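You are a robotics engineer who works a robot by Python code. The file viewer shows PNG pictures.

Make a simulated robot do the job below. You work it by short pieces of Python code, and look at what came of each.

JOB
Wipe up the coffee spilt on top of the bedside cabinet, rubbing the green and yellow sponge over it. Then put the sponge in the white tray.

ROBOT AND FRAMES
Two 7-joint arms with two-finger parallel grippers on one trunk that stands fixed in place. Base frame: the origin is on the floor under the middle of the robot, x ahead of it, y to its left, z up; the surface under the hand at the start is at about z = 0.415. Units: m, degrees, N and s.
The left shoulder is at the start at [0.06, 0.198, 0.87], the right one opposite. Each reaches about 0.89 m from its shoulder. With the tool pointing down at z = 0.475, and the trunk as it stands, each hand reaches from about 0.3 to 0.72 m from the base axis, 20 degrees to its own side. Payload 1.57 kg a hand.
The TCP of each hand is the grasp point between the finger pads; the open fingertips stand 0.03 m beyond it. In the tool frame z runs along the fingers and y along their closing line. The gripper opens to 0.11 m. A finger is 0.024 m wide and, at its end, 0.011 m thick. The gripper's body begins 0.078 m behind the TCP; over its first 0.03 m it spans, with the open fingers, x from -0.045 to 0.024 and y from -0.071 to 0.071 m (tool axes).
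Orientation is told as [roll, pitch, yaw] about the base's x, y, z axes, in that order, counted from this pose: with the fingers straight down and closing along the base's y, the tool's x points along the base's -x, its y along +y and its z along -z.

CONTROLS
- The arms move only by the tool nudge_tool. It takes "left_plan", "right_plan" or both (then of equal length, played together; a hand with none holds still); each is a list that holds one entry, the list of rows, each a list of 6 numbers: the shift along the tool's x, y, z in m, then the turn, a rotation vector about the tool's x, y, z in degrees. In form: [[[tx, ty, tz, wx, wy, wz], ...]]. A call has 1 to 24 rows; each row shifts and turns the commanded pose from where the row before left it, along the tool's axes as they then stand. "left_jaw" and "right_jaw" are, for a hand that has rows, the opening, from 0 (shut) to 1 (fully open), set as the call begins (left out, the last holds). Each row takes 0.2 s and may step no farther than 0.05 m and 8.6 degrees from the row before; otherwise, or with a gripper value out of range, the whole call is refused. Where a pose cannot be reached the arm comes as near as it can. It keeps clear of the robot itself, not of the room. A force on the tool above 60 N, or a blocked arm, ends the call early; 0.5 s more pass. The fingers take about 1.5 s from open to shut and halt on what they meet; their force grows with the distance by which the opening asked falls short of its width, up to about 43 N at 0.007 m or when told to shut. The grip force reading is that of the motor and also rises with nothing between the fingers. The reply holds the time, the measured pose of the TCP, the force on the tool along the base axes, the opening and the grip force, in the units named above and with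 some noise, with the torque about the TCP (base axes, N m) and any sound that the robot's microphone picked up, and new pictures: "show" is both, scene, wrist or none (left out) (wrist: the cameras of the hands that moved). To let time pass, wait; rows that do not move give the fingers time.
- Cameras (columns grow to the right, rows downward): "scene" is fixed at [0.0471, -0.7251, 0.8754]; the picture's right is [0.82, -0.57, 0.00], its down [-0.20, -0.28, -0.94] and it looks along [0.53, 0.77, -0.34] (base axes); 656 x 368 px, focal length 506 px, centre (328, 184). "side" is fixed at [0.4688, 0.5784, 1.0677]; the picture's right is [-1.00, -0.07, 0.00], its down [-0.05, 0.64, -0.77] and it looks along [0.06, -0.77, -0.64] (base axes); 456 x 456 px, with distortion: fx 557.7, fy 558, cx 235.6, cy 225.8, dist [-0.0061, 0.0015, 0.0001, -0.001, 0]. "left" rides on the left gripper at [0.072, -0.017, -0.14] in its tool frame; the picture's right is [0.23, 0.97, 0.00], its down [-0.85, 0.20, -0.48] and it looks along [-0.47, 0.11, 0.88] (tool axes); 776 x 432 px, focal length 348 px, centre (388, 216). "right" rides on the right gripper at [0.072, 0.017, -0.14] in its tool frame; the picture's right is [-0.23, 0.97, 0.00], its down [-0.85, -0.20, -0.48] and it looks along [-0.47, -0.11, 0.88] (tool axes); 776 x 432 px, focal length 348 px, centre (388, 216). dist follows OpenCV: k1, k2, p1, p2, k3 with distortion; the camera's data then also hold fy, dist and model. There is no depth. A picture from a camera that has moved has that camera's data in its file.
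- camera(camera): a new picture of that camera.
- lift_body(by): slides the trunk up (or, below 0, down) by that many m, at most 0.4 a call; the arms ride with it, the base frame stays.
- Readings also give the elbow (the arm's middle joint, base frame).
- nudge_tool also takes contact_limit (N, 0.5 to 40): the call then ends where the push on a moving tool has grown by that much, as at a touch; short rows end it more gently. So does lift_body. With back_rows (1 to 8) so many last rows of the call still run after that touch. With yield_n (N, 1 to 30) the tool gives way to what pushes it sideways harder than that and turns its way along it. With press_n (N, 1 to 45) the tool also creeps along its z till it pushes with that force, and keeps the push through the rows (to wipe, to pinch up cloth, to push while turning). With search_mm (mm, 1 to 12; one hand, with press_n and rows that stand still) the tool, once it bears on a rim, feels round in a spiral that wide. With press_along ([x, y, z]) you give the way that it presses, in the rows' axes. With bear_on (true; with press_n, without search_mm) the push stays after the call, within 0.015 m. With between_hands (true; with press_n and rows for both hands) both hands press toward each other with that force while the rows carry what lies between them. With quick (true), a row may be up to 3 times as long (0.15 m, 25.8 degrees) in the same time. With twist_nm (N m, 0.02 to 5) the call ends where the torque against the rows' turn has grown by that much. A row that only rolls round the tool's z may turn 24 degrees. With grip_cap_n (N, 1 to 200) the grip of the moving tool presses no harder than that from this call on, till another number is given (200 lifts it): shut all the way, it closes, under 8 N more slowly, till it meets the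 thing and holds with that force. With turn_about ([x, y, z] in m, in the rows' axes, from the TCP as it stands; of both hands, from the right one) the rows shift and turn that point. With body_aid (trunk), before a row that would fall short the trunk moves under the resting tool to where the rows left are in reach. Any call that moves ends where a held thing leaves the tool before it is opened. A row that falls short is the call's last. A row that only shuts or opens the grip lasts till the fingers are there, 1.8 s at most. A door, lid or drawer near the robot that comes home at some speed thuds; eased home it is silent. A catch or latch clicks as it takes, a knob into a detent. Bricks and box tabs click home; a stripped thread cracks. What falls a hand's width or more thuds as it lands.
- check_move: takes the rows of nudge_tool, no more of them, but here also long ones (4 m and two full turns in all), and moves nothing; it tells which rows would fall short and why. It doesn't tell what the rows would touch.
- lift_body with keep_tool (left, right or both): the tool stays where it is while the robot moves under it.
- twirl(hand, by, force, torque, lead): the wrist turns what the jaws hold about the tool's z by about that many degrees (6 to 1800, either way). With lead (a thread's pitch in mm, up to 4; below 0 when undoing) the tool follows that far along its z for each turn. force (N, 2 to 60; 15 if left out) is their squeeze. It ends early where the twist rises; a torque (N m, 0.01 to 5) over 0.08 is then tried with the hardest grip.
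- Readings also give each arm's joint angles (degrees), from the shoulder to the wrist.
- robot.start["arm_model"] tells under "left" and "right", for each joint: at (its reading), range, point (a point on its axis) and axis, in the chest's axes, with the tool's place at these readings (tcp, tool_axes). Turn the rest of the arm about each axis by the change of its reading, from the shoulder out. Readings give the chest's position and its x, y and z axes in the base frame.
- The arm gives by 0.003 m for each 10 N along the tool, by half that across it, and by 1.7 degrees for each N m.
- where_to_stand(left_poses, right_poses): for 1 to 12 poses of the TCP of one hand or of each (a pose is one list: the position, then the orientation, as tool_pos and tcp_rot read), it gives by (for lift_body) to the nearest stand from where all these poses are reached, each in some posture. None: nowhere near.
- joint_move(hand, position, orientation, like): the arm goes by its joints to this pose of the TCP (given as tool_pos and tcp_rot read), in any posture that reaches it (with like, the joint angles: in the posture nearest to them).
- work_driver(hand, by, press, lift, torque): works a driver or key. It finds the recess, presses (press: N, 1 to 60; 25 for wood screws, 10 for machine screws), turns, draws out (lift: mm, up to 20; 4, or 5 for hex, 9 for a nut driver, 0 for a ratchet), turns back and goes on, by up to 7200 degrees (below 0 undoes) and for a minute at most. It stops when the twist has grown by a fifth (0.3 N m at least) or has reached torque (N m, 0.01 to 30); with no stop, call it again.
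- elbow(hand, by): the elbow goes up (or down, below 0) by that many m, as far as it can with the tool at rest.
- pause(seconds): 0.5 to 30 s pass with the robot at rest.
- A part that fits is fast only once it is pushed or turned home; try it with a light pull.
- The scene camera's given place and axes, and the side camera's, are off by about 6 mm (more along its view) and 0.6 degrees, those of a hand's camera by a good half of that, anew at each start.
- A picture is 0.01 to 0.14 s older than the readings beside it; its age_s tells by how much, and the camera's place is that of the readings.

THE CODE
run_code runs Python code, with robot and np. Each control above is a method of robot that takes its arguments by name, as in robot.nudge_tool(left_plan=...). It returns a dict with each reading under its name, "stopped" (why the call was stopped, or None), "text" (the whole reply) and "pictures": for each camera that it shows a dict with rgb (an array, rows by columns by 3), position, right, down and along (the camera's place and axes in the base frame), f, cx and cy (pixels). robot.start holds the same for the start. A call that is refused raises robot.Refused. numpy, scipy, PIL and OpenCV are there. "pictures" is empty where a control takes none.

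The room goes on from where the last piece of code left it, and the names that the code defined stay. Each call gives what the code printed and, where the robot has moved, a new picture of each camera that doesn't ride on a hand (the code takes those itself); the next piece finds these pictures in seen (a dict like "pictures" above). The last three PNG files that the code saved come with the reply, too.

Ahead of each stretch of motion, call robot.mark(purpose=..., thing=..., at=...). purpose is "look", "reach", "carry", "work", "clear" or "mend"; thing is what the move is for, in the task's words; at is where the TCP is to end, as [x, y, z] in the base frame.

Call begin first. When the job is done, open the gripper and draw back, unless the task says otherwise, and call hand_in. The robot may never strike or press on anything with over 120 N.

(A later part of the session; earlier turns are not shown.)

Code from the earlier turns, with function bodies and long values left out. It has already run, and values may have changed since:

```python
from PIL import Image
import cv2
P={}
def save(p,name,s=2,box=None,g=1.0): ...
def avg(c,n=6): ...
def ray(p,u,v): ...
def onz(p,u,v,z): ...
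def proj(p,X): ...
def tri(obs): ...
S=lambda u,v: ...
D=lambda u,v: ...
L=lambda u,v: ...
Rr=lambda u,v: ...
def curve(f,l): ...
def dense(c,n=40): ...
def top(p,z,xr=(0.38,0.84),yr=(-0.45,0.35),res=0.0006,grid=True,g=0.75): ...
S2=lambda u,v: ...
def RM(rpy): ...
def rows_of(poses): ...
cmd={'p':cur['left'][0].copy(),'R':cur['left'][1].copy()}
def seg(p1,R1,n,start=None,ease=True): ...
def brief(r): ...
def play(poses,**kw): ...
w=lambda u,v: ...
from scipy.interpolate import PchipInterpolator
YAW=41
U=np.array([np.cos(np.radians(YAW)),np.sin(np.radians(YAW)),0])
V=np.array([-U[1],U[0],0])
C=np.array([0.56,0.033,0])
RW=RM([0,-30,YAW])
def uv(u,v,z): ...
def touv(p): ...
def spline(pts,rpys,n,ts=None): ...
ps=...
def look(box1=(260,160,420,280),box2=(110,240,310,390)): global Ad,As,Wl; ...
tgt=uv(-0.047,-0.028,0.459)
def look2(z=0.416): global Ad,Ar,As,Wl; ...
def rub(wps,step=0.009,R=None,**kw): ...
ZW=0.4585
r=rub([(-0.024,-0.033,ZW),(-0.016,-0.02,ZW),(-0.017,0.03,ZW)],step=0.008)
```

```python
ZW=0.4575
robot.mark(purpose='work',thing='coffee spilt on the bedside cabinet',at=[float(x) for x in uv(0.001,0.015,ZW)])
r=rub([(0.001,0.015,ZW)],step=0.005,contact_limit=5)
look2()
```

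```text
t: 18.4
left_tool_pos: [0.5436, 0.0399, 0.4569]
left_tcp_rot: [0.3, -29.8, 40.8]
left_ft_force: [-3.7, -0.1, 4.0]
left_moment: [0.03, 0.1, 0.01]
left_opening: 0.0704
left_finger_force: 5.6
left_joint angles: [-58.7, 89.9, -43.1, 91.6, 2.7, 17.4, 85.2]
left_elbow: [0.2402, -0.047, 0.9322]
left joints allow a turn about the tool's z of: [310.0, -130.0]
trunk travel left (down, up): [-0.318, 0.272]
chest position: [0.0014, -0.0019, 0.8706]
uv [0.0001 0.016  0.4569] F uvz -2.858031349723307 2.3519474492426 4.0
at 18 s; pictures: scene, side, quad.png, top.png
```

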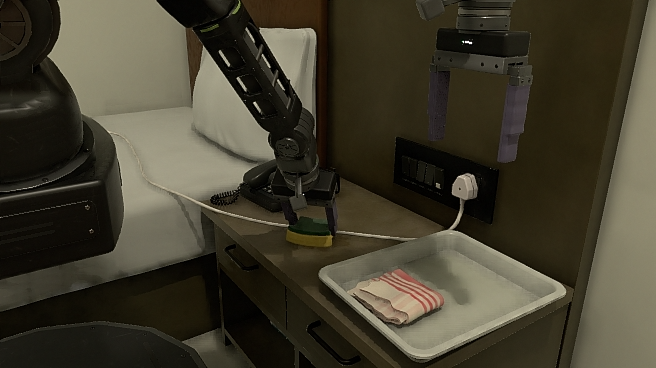

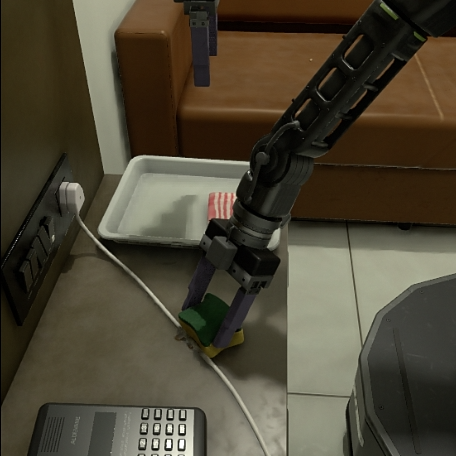

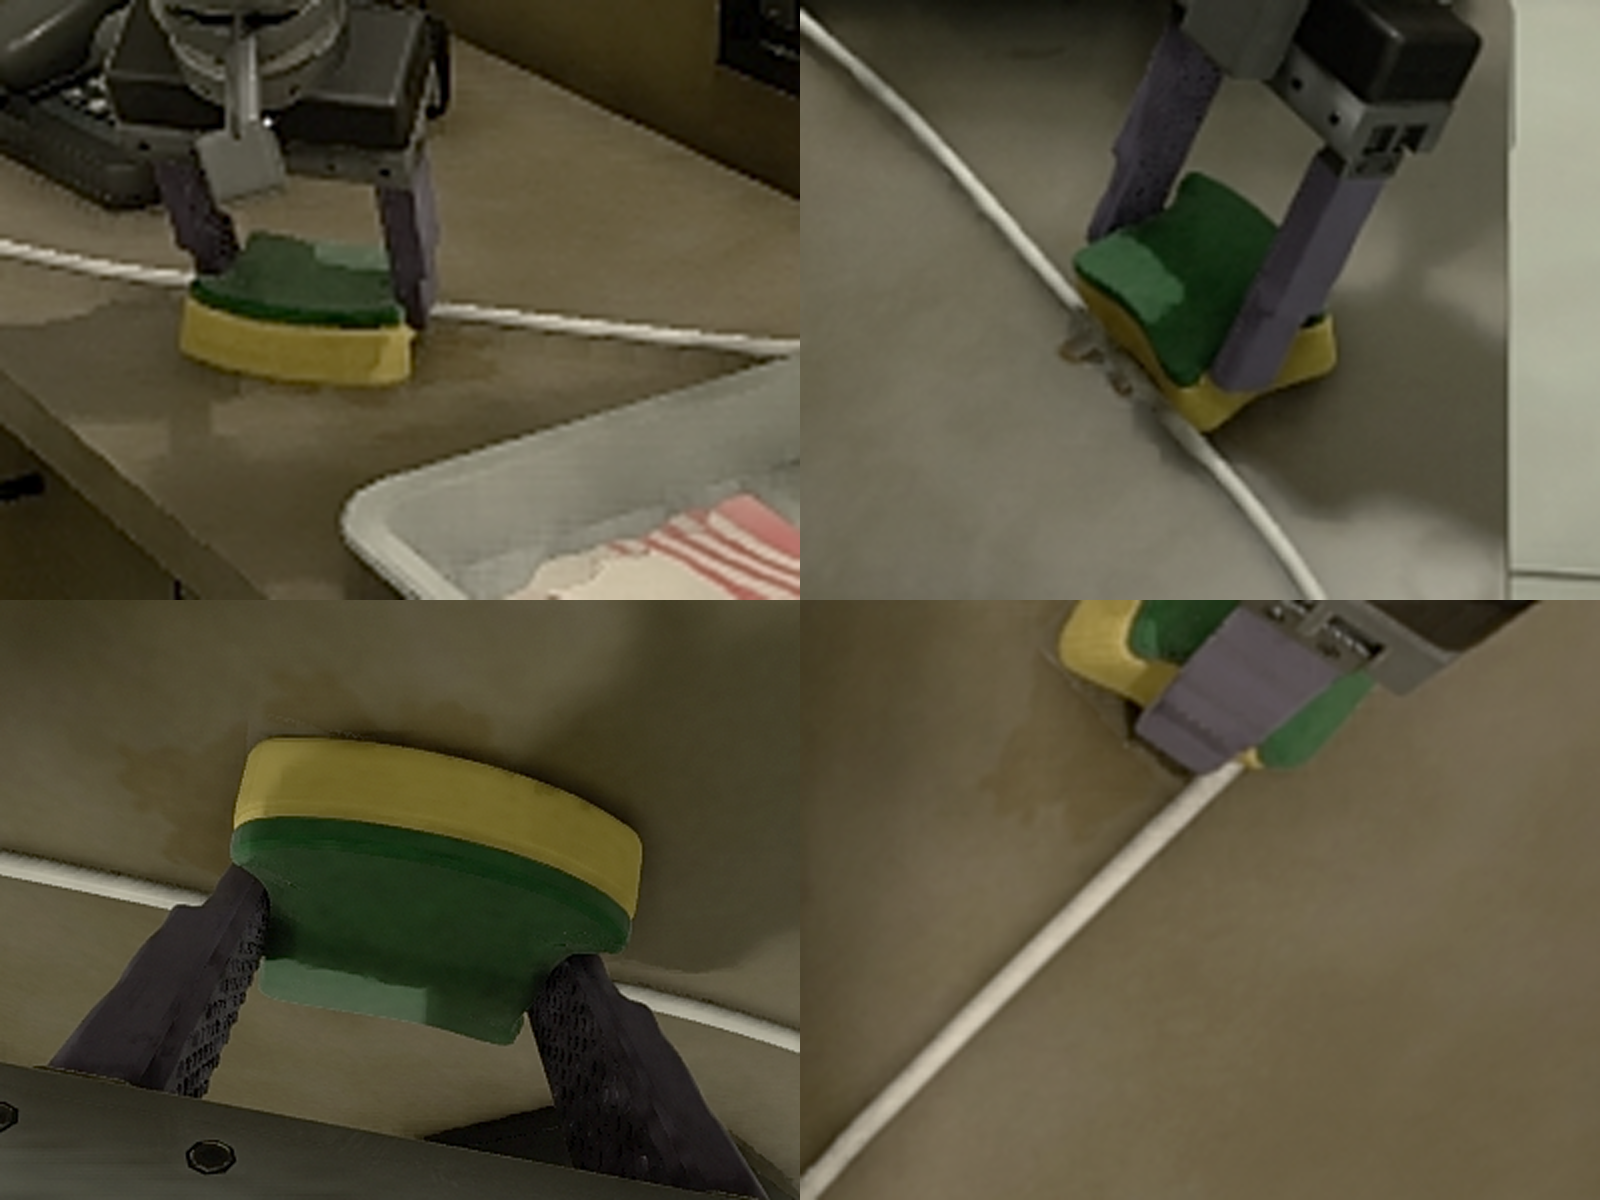

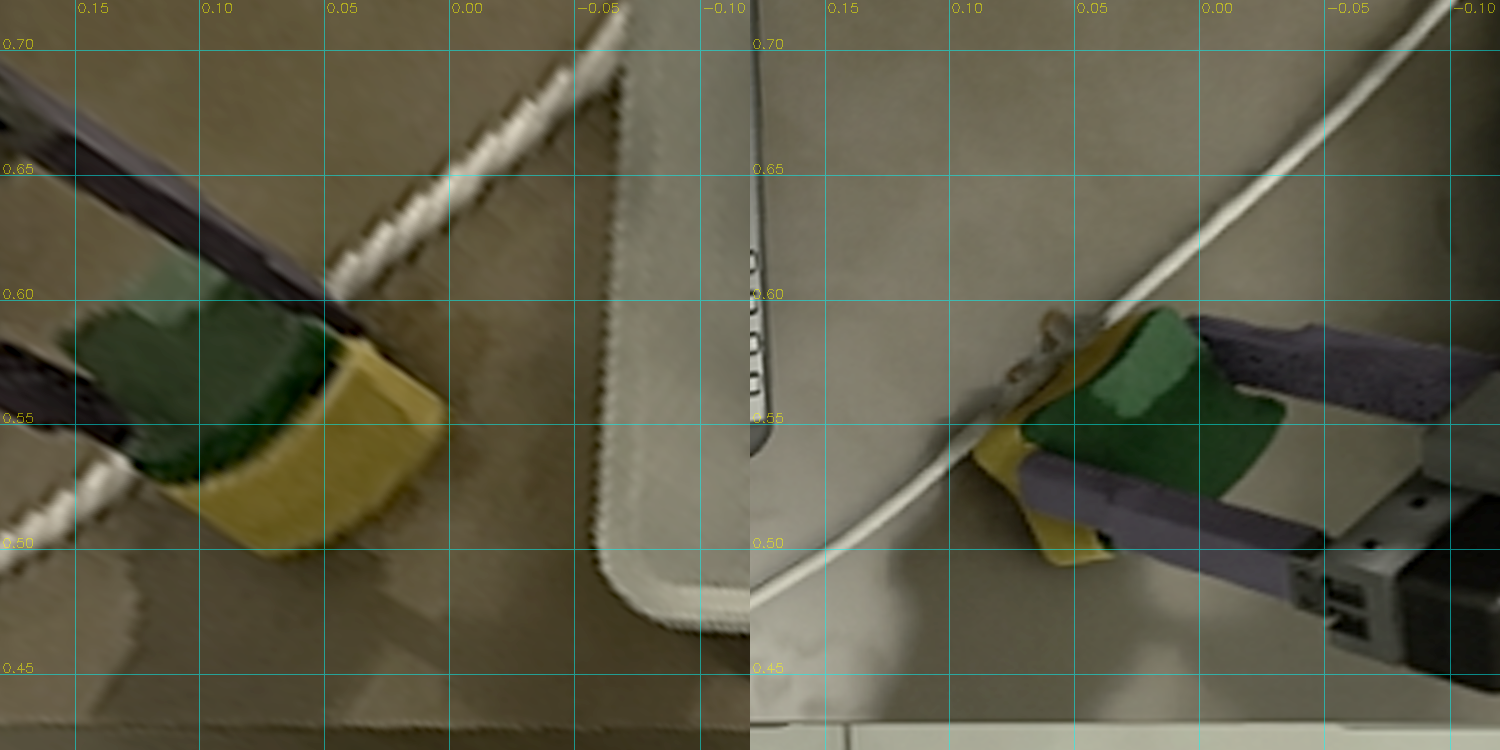

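```python
robot.mark(purpose='work',thing='coffee spilt on the bedside cabinet',at=[float(x) for x in uv(0.021,-0.02,ZW)])
r=rub([(0.018,0.013,ZW),(0.021,0.002,ZW),(0.021,-0.02,ZW)],step=0.006)
look2()
```

```text
t: 20.6
left_tool_pos: [0.5808, 0.0262, 0.4572]
left_tcp_rot: [0.5, -30.1, 40.7]
left_ft_force: [-2.3, 2.8, 3.3]
left_moment: [0.11, 0.08, 0.0]
left_opening: 0.0704
left_finger_force: 5.8
left_joint angles: [-54.2, 92.4, -43.9, 80.6, 2.1, 23.6, 84.0]
left_elbow: [0.2584, -0.0324, 0.9146]
left joints allow a turn about the tool's z of: [300.0, -120.0]
trunk travel left (down, up): [-0.318, 0.272]
chest position: [0.0015, -0.0019, 0.8706]
uv [ 0.0192 -0.0188  0.4572] F uvz 0.10113324666104481 3.622122591301928 3.3
at 21 s; pictures: scene, side, quad.png, top.png
```

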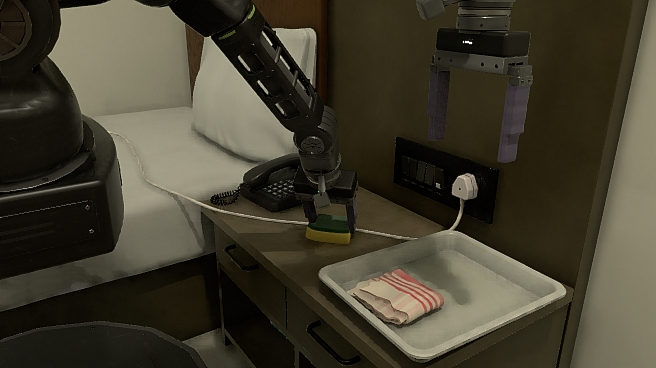

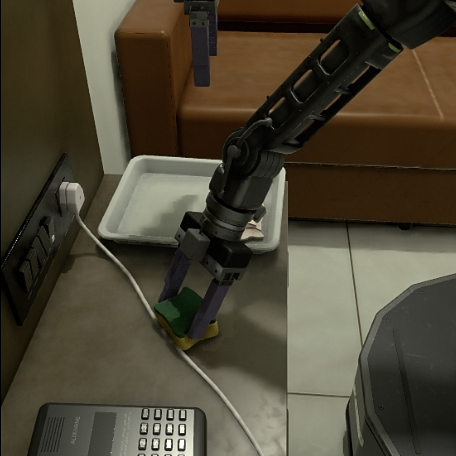

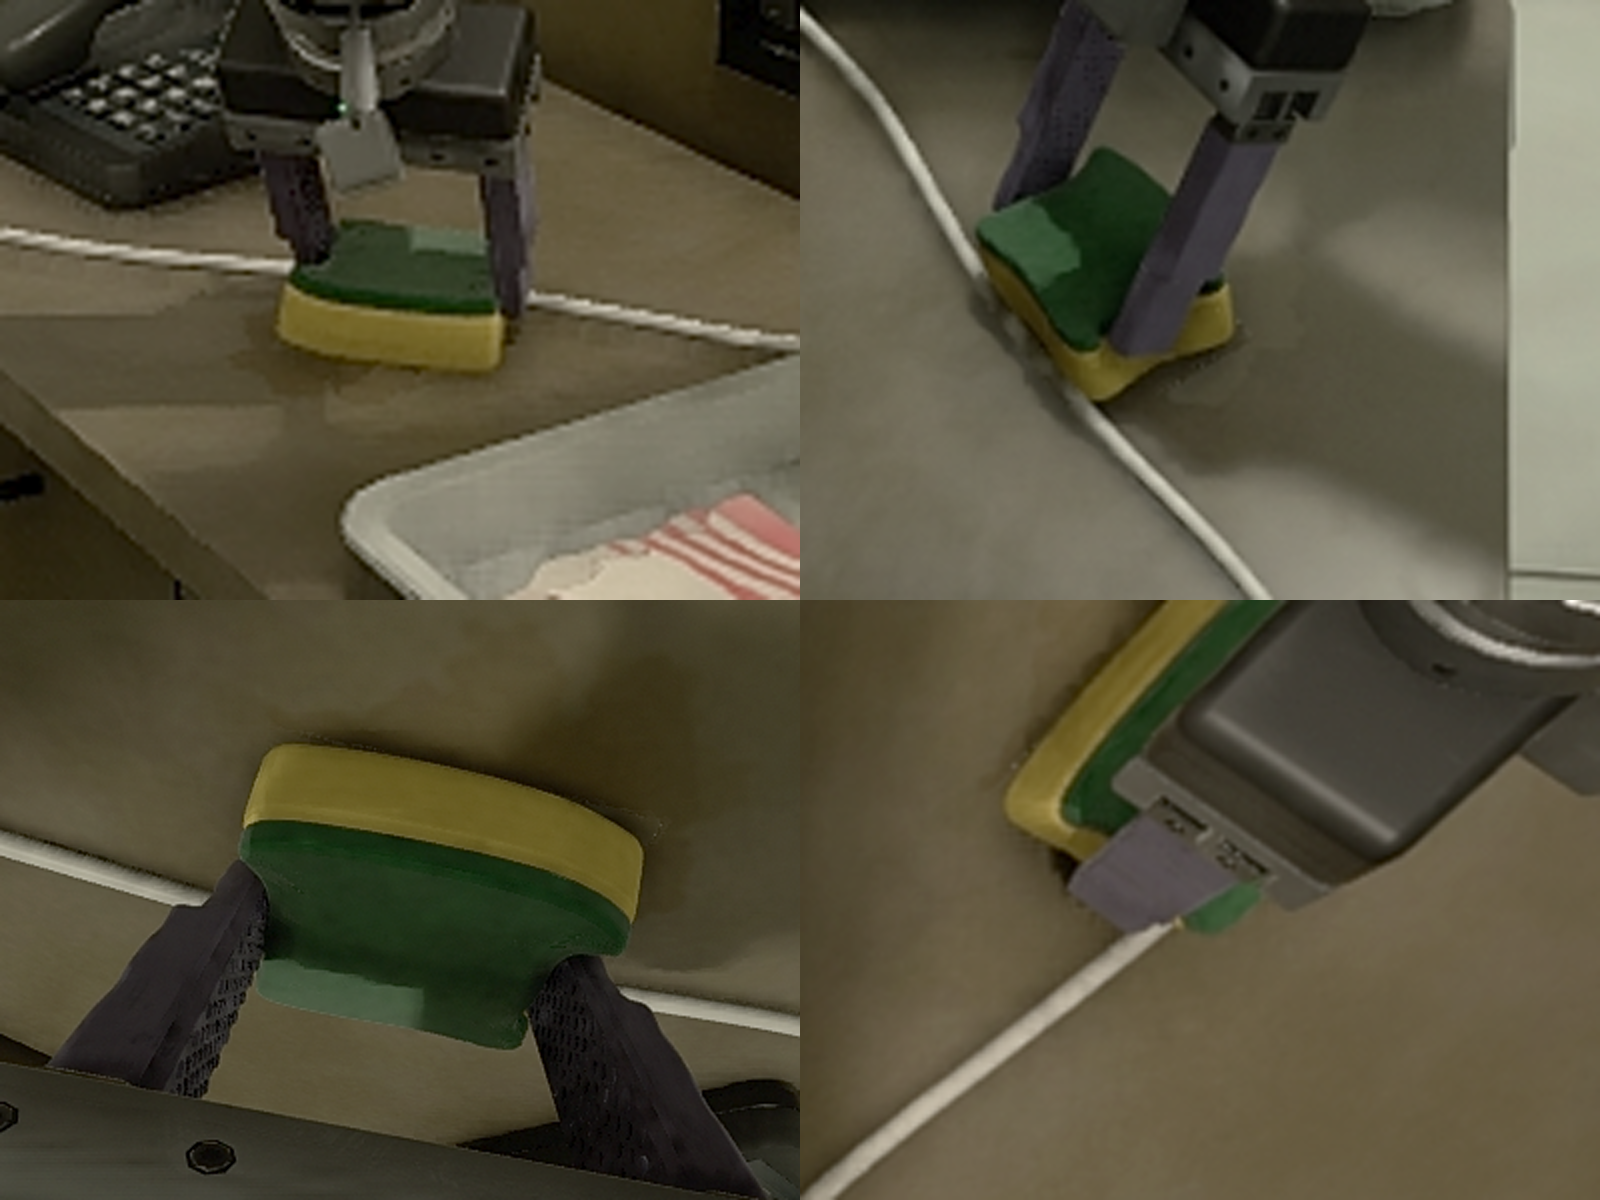

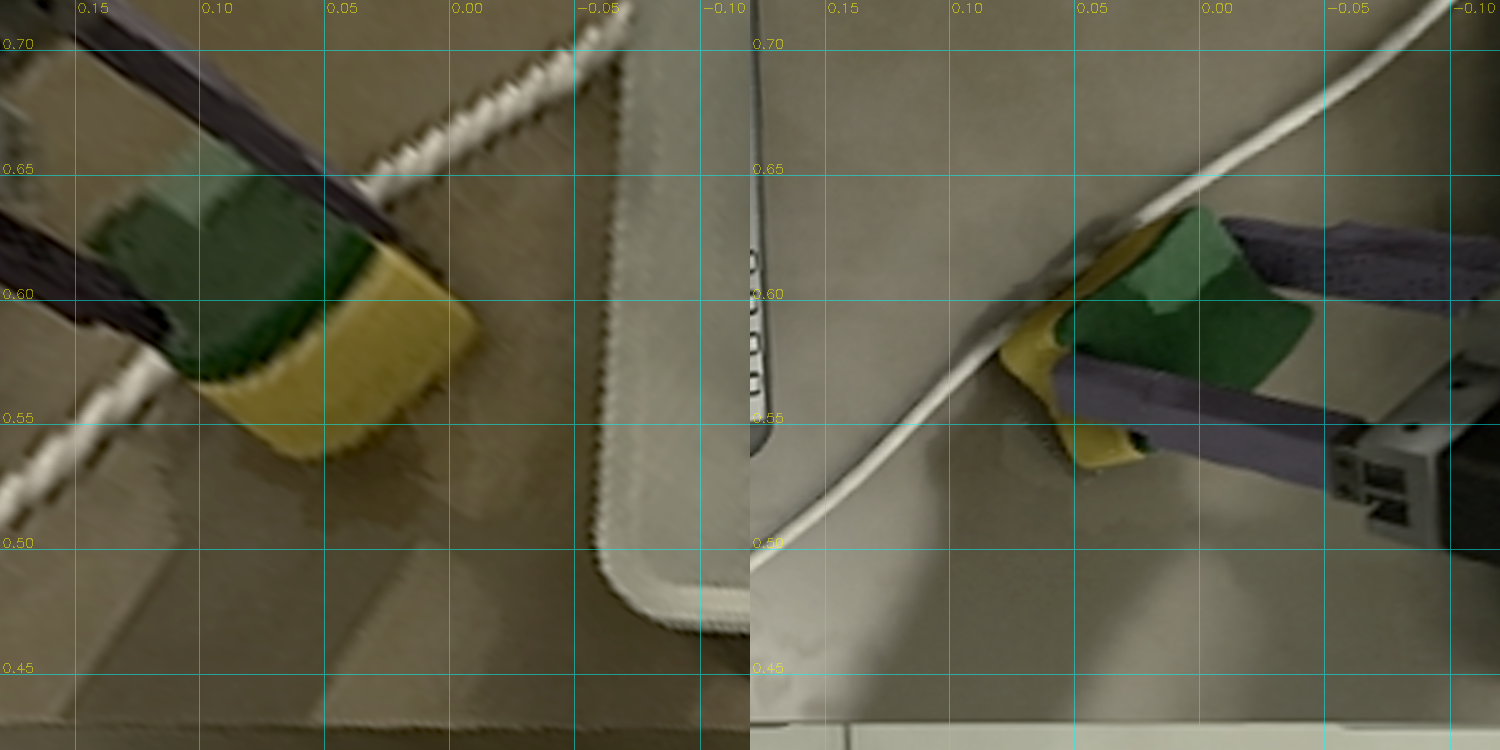

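```python
ZW=0.4545
robot.mark(purpose='work',thing='coffee spilt on the bedside cabinet',at=[float(x) for x in uv(-0.04,-0.03,ZW)])
r=rub([(0.018,0.0,ZW),(0.017,0.032,ZW),(0.009,0.039,ZW),(0.002,0.03,ZW),(0.0,-0.043,ZW),(-0.01,-0.05,ZW),(-0.019,-0.04,ZW),(-0.02,0.033,ZW),(-0.03,0.04,ZW),(-0.039,0.03,ZW),(-0.04,-0.03,ZW)],step=0.015)
look2()
```

```text
t: 25.6
left_tool_pos: [0.5426, -0.0194, 0.4548]
left_tcp_rot: [0.6, -30.1, 40.7]
left_ft_force: [-2.7, 1.8, 4.3]
left_moment: [0.08, 0.08, 0.0]
left_opening: 0.0705
left_finger_force: 5.8
left_joint angles: [-62.2, 94.2, -43.0, 82.3, 5.6, 26.1, 87.9]
left_elbow: [0.2237, -0.0604, 0.9113]
left joints allow a turn about the tool's z of: [300.0, -110.0]
trunk travel left (down, up): [-0.318, 0.272]
chest position: [0.0013, -0.002, 0.8707]
uv [-0.0395 -0.0281  0.4548] F uvz -0.8568096144185716 3.1298366226753593 4.3
at 26 s; pictures: scene, side, quad.png, top.png
```

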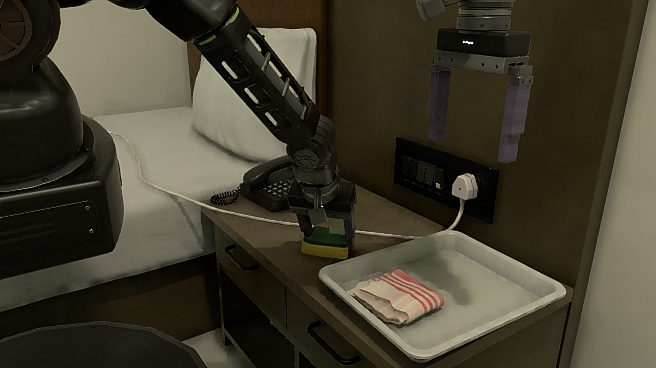

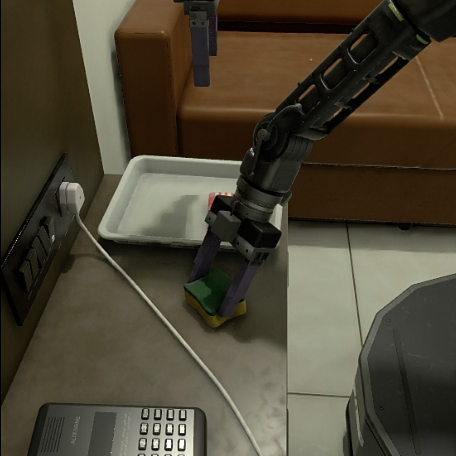

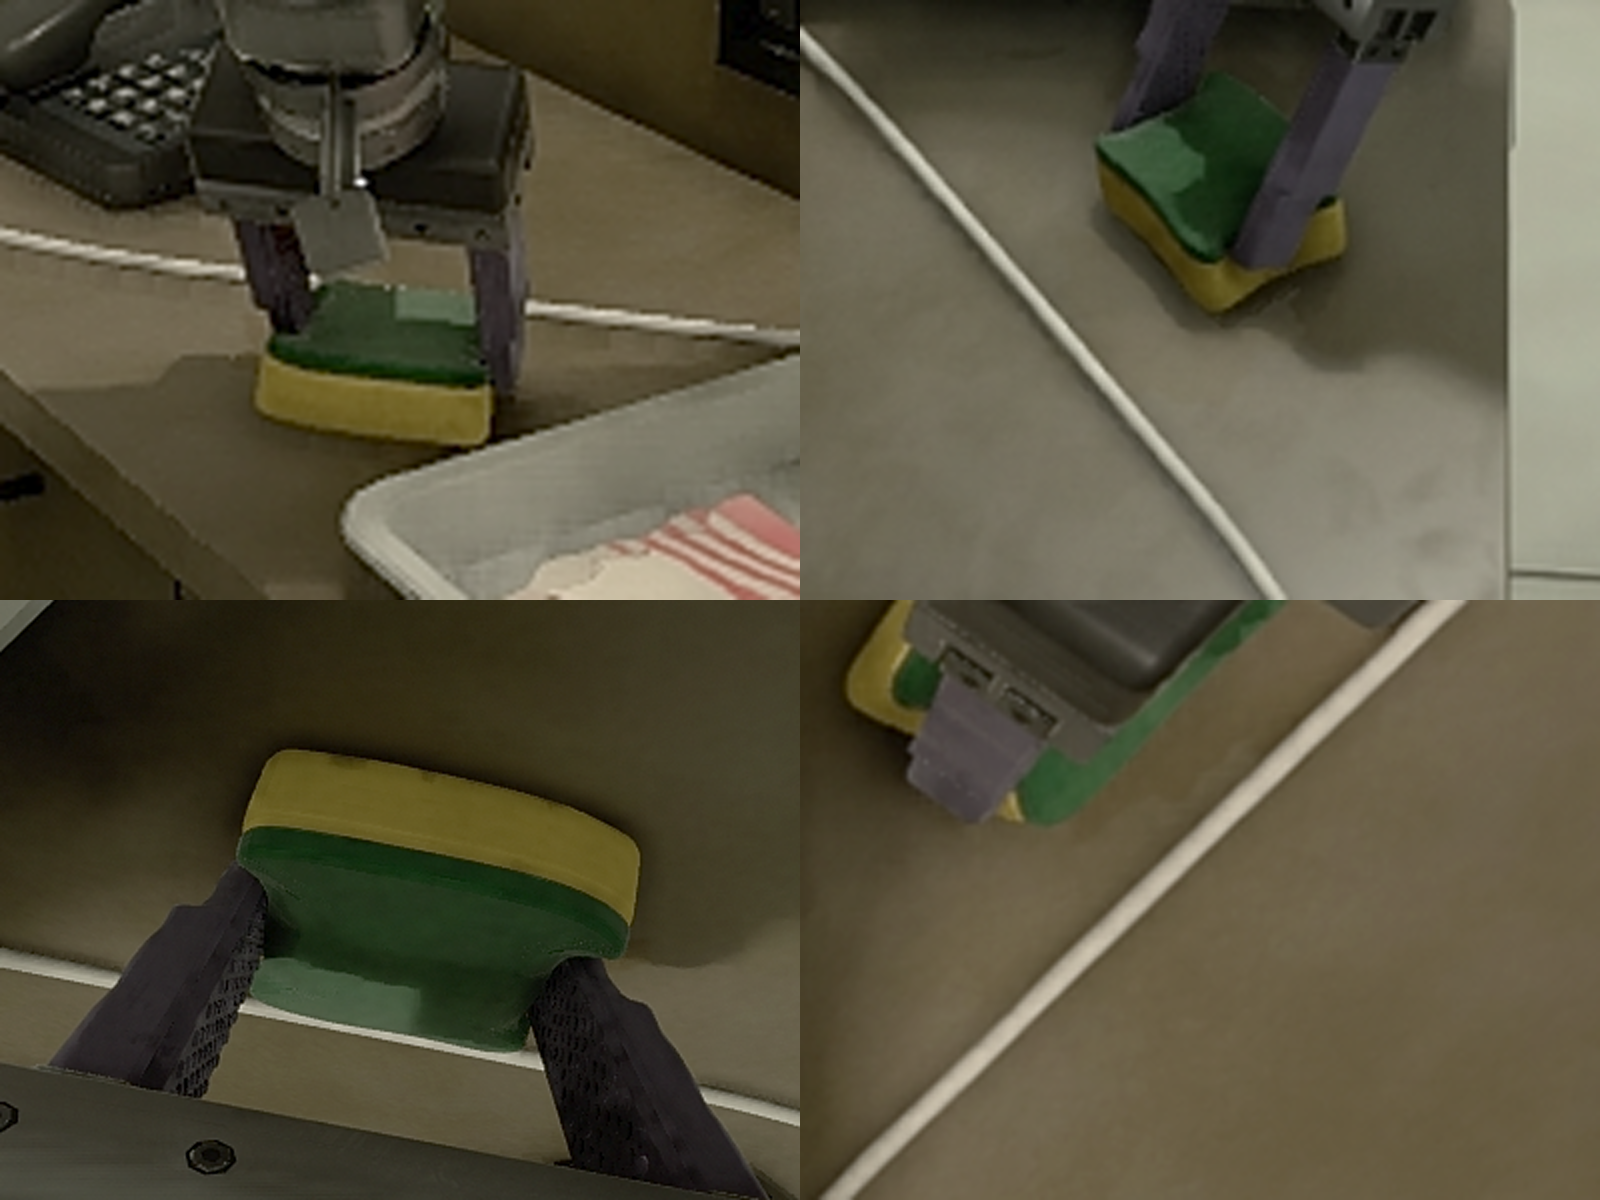

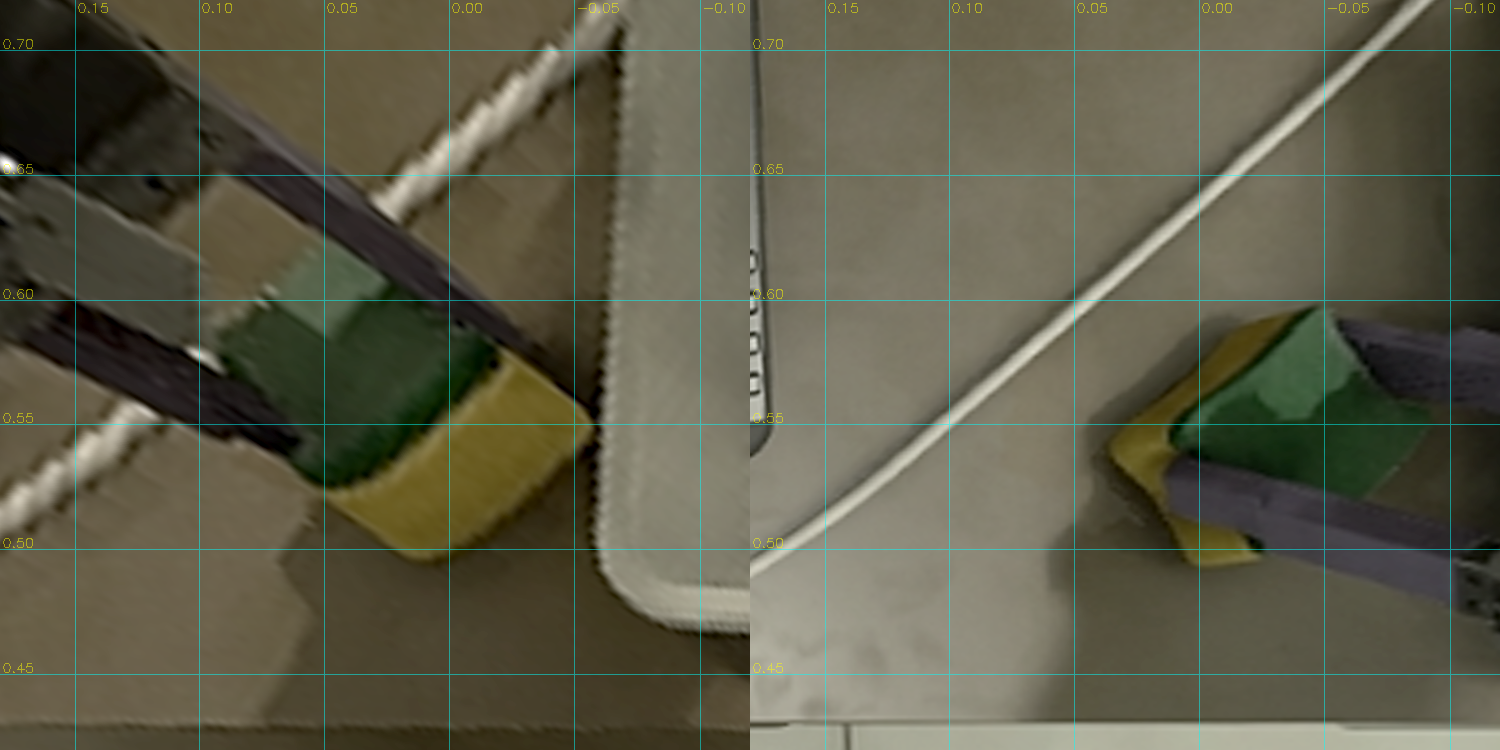

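```python
def avgf(c,n=10):
    ps=[robot.camera(camera=c)['pictures'][c] for i in range(n)]
    p=dict(ps[0]); p['f32']=np.mean([q['rgb'] for q in ps],0).astype(np.float32); p['rgb']=p['f32'].round().astype(np.uint8)
    for k in ['position','right','down','along']: p[k]=np.mean([q[k] for q in ps],0)
    return p
def topf(p,z,xr=(0.47,0.67),yr=(-0.07,0.13),res=0.0005):
    xs=np.arange(xr[1],xr[0],-res)[:400]; ys=np.arange(yr[1],yr[0],-res)[:400]
    Y,X=np.meshgrid(ys,xs)
    q=proj(p,np.stack([X,Y,np.full_like(X,z)],-1)).astype(np.float32)-0.5
    return cv2.remap(p.get('f32',p['rgb'].astype(np.float32)),q[...,0],q[...,1],cv2.INTER_CUBIC)
def resid(cams=('scene','side','right','left'),n=10):
    global Q
    Q={c:avgf(c,n) for c in cams}; cols=[]
    for c in cams:
        z=0.421 if c=='scene' else 0.416
        a=topf(Q[c],z); a0=topf(P[c],z)
        ch=(a[...,2]+1)/(a[...,0]+1); m=np.median(ch[a.sum(-1)>30])
        e=np.clip(128+(ch-m)*1100,0,255).astype(np.uint8)
        g=lambda a:(255*np.clip(a/255.*1.5,0,1)**0.8).astype(np.uint8)
        cols.append(np.vstack([g(a0),g(a),np.dstack([e]*3)]))
    Image.fromarray(np.hstack(cols)).save('resid.png')
resid()
```

```text
at 26 s; pictures: resid.png
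```

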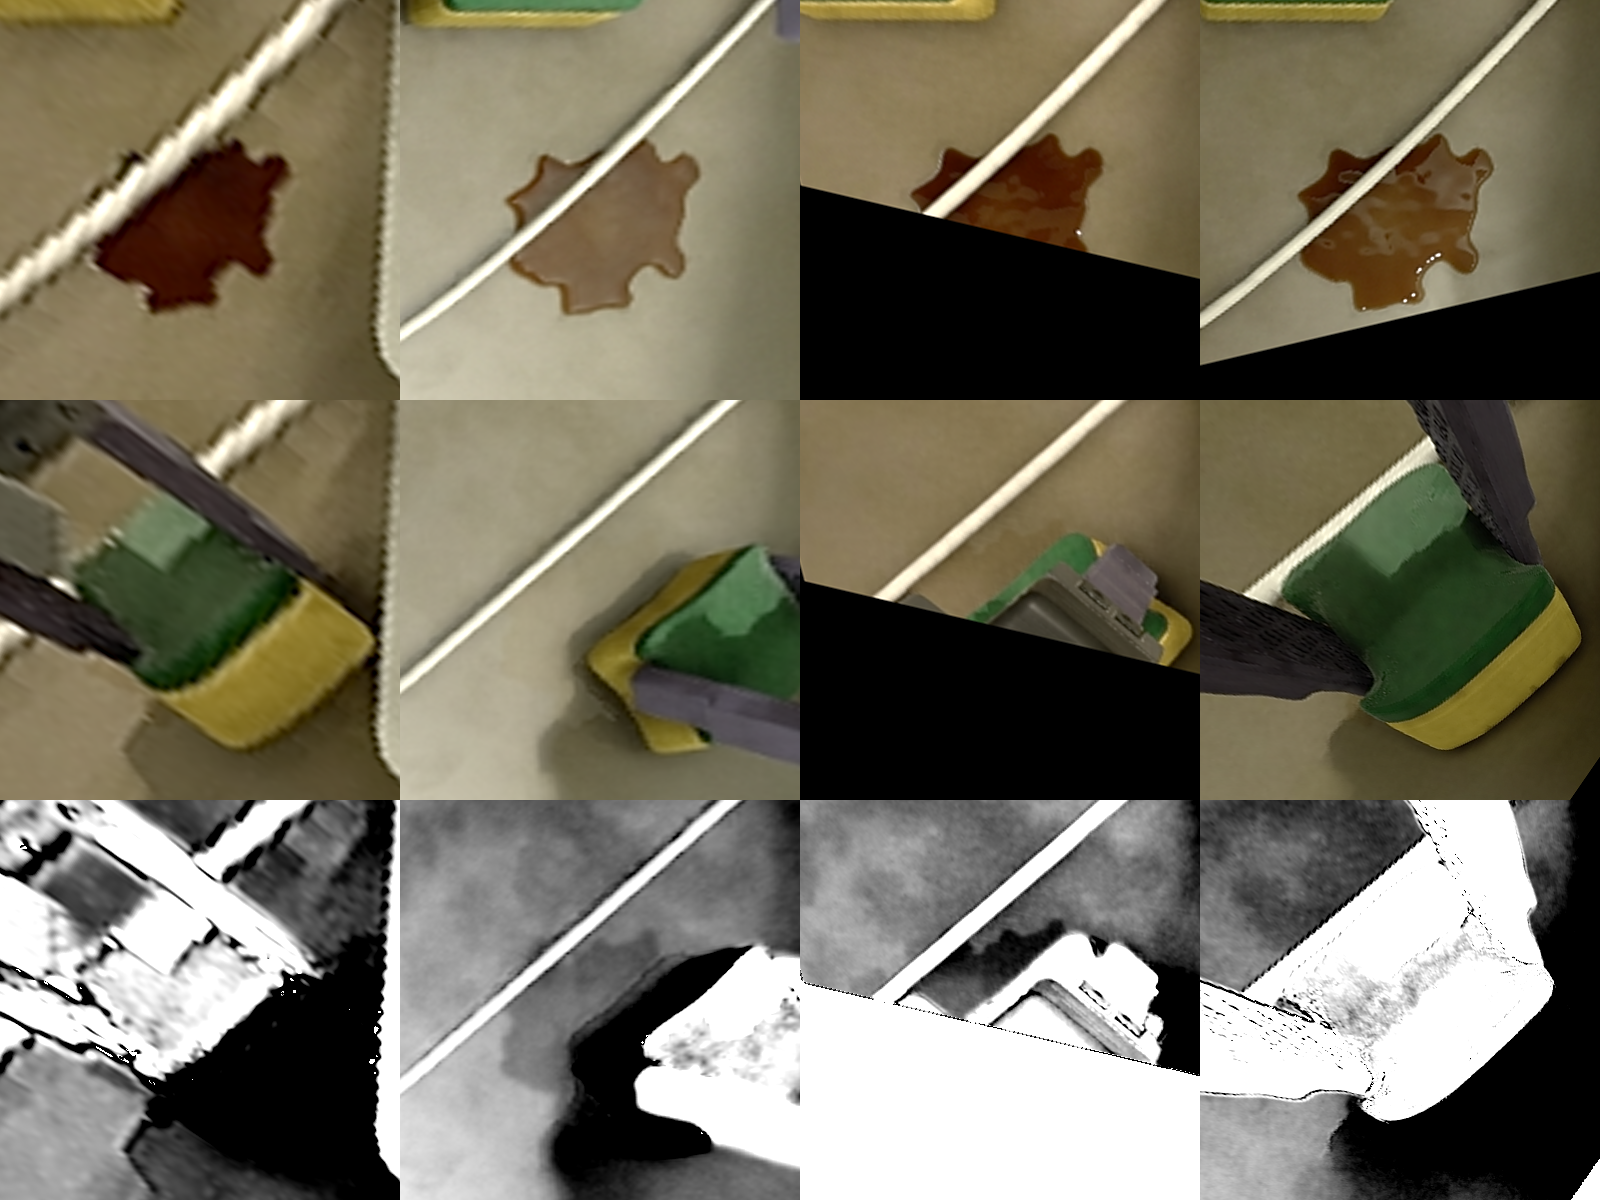

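```python
Q1=Q
ZW=0.4532
robot.mark(purpose='work',thing='coffee spilt on the bedside cabinet',at=[float(x) for x in uv(-0.04,-0.03,ZW)])
r=rub([(-0.03,-0.034,ZW),(-0.024,-0.02,ZW),(-0.022,0.032,ZW),(-0.013,0.04,ZW),(-0.005,0.03,ZW),(-0.004,-0.043,ZW),(0.006,-0.05,ZW),(0.016,-0.04,ZW),(0.019,0.035,ZW)],step=0.014)
if not r['stopped']:
    r=rub([(0.02,-0.035,ZW),(0.011,-0.046,ZW),(0.002,-0.037,ZW),(0.0,0.032,ZW),(-0.01,0.04,ZW),(-0.019,0.03,ZW),(-0.02,-0.04,ZW),(-0.03,-0.044,ZW),(-0.04,-0.03,ZW)],step=0.014)
resid(); look2()
```

```text
t: 29.9
left_tool_pos: [0.5466, 0.065, 0.4531]
left_tcp_rot: [-0.7, -30.2, 41.1]
left_ft_force: [2.6, -2.1, 5.1]
left_moment: [-0.11, -0.12, -0.02]
left_opening: 0.0705
left_finger_force: 5.8
left_joint angles: [-57.1, 89.5, -44.0, 94.6, 4.8, 12.7, 81.7]
left_elbow: [0.2487, -0.039, 0.9298]
left joints allow a turn about the tool's z of: [310.0, -140.0]
trunk travel left (down, up): [-0.318, 0.272]
chest position: [0.0015, -0.002, 0.8707]
uv [0.0189 0.0329 0.4531] F uvz 0.584520947699142 -3.29064359384314 5.1
t: 34.5
left_tool_pos: [0.5427, -0.0215, 0.4537]
left_tcp_rot: [-0.2, -30.4, 41.0]
left_ft_force: [2.7, -0.1, 5.3]
left_moment: [0.0, -0.11, -0.02]
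left_opening: 0.0705
left_finger_force: 6.6
left_joint angles: [-62.4, 94.0, -42.7, 82.6, 4.5, 25.3, 89.1]
left_elbow: [0.2227, -0.0635, 0.9131]
left joints allow a turn about the tool's z of: [300.0, -110.0]
trunk travel left (down, up): [-0.318, 0.272]
chest position: [0.0012, -0.0006, 0.8678]
uv [-0.0408 -0.0298  0.4537] F uvz 1.972109963702434 -1.846830336296647 5.3
at 35 s; pictures: scene, side, resid.png, quad.png, top.png
```

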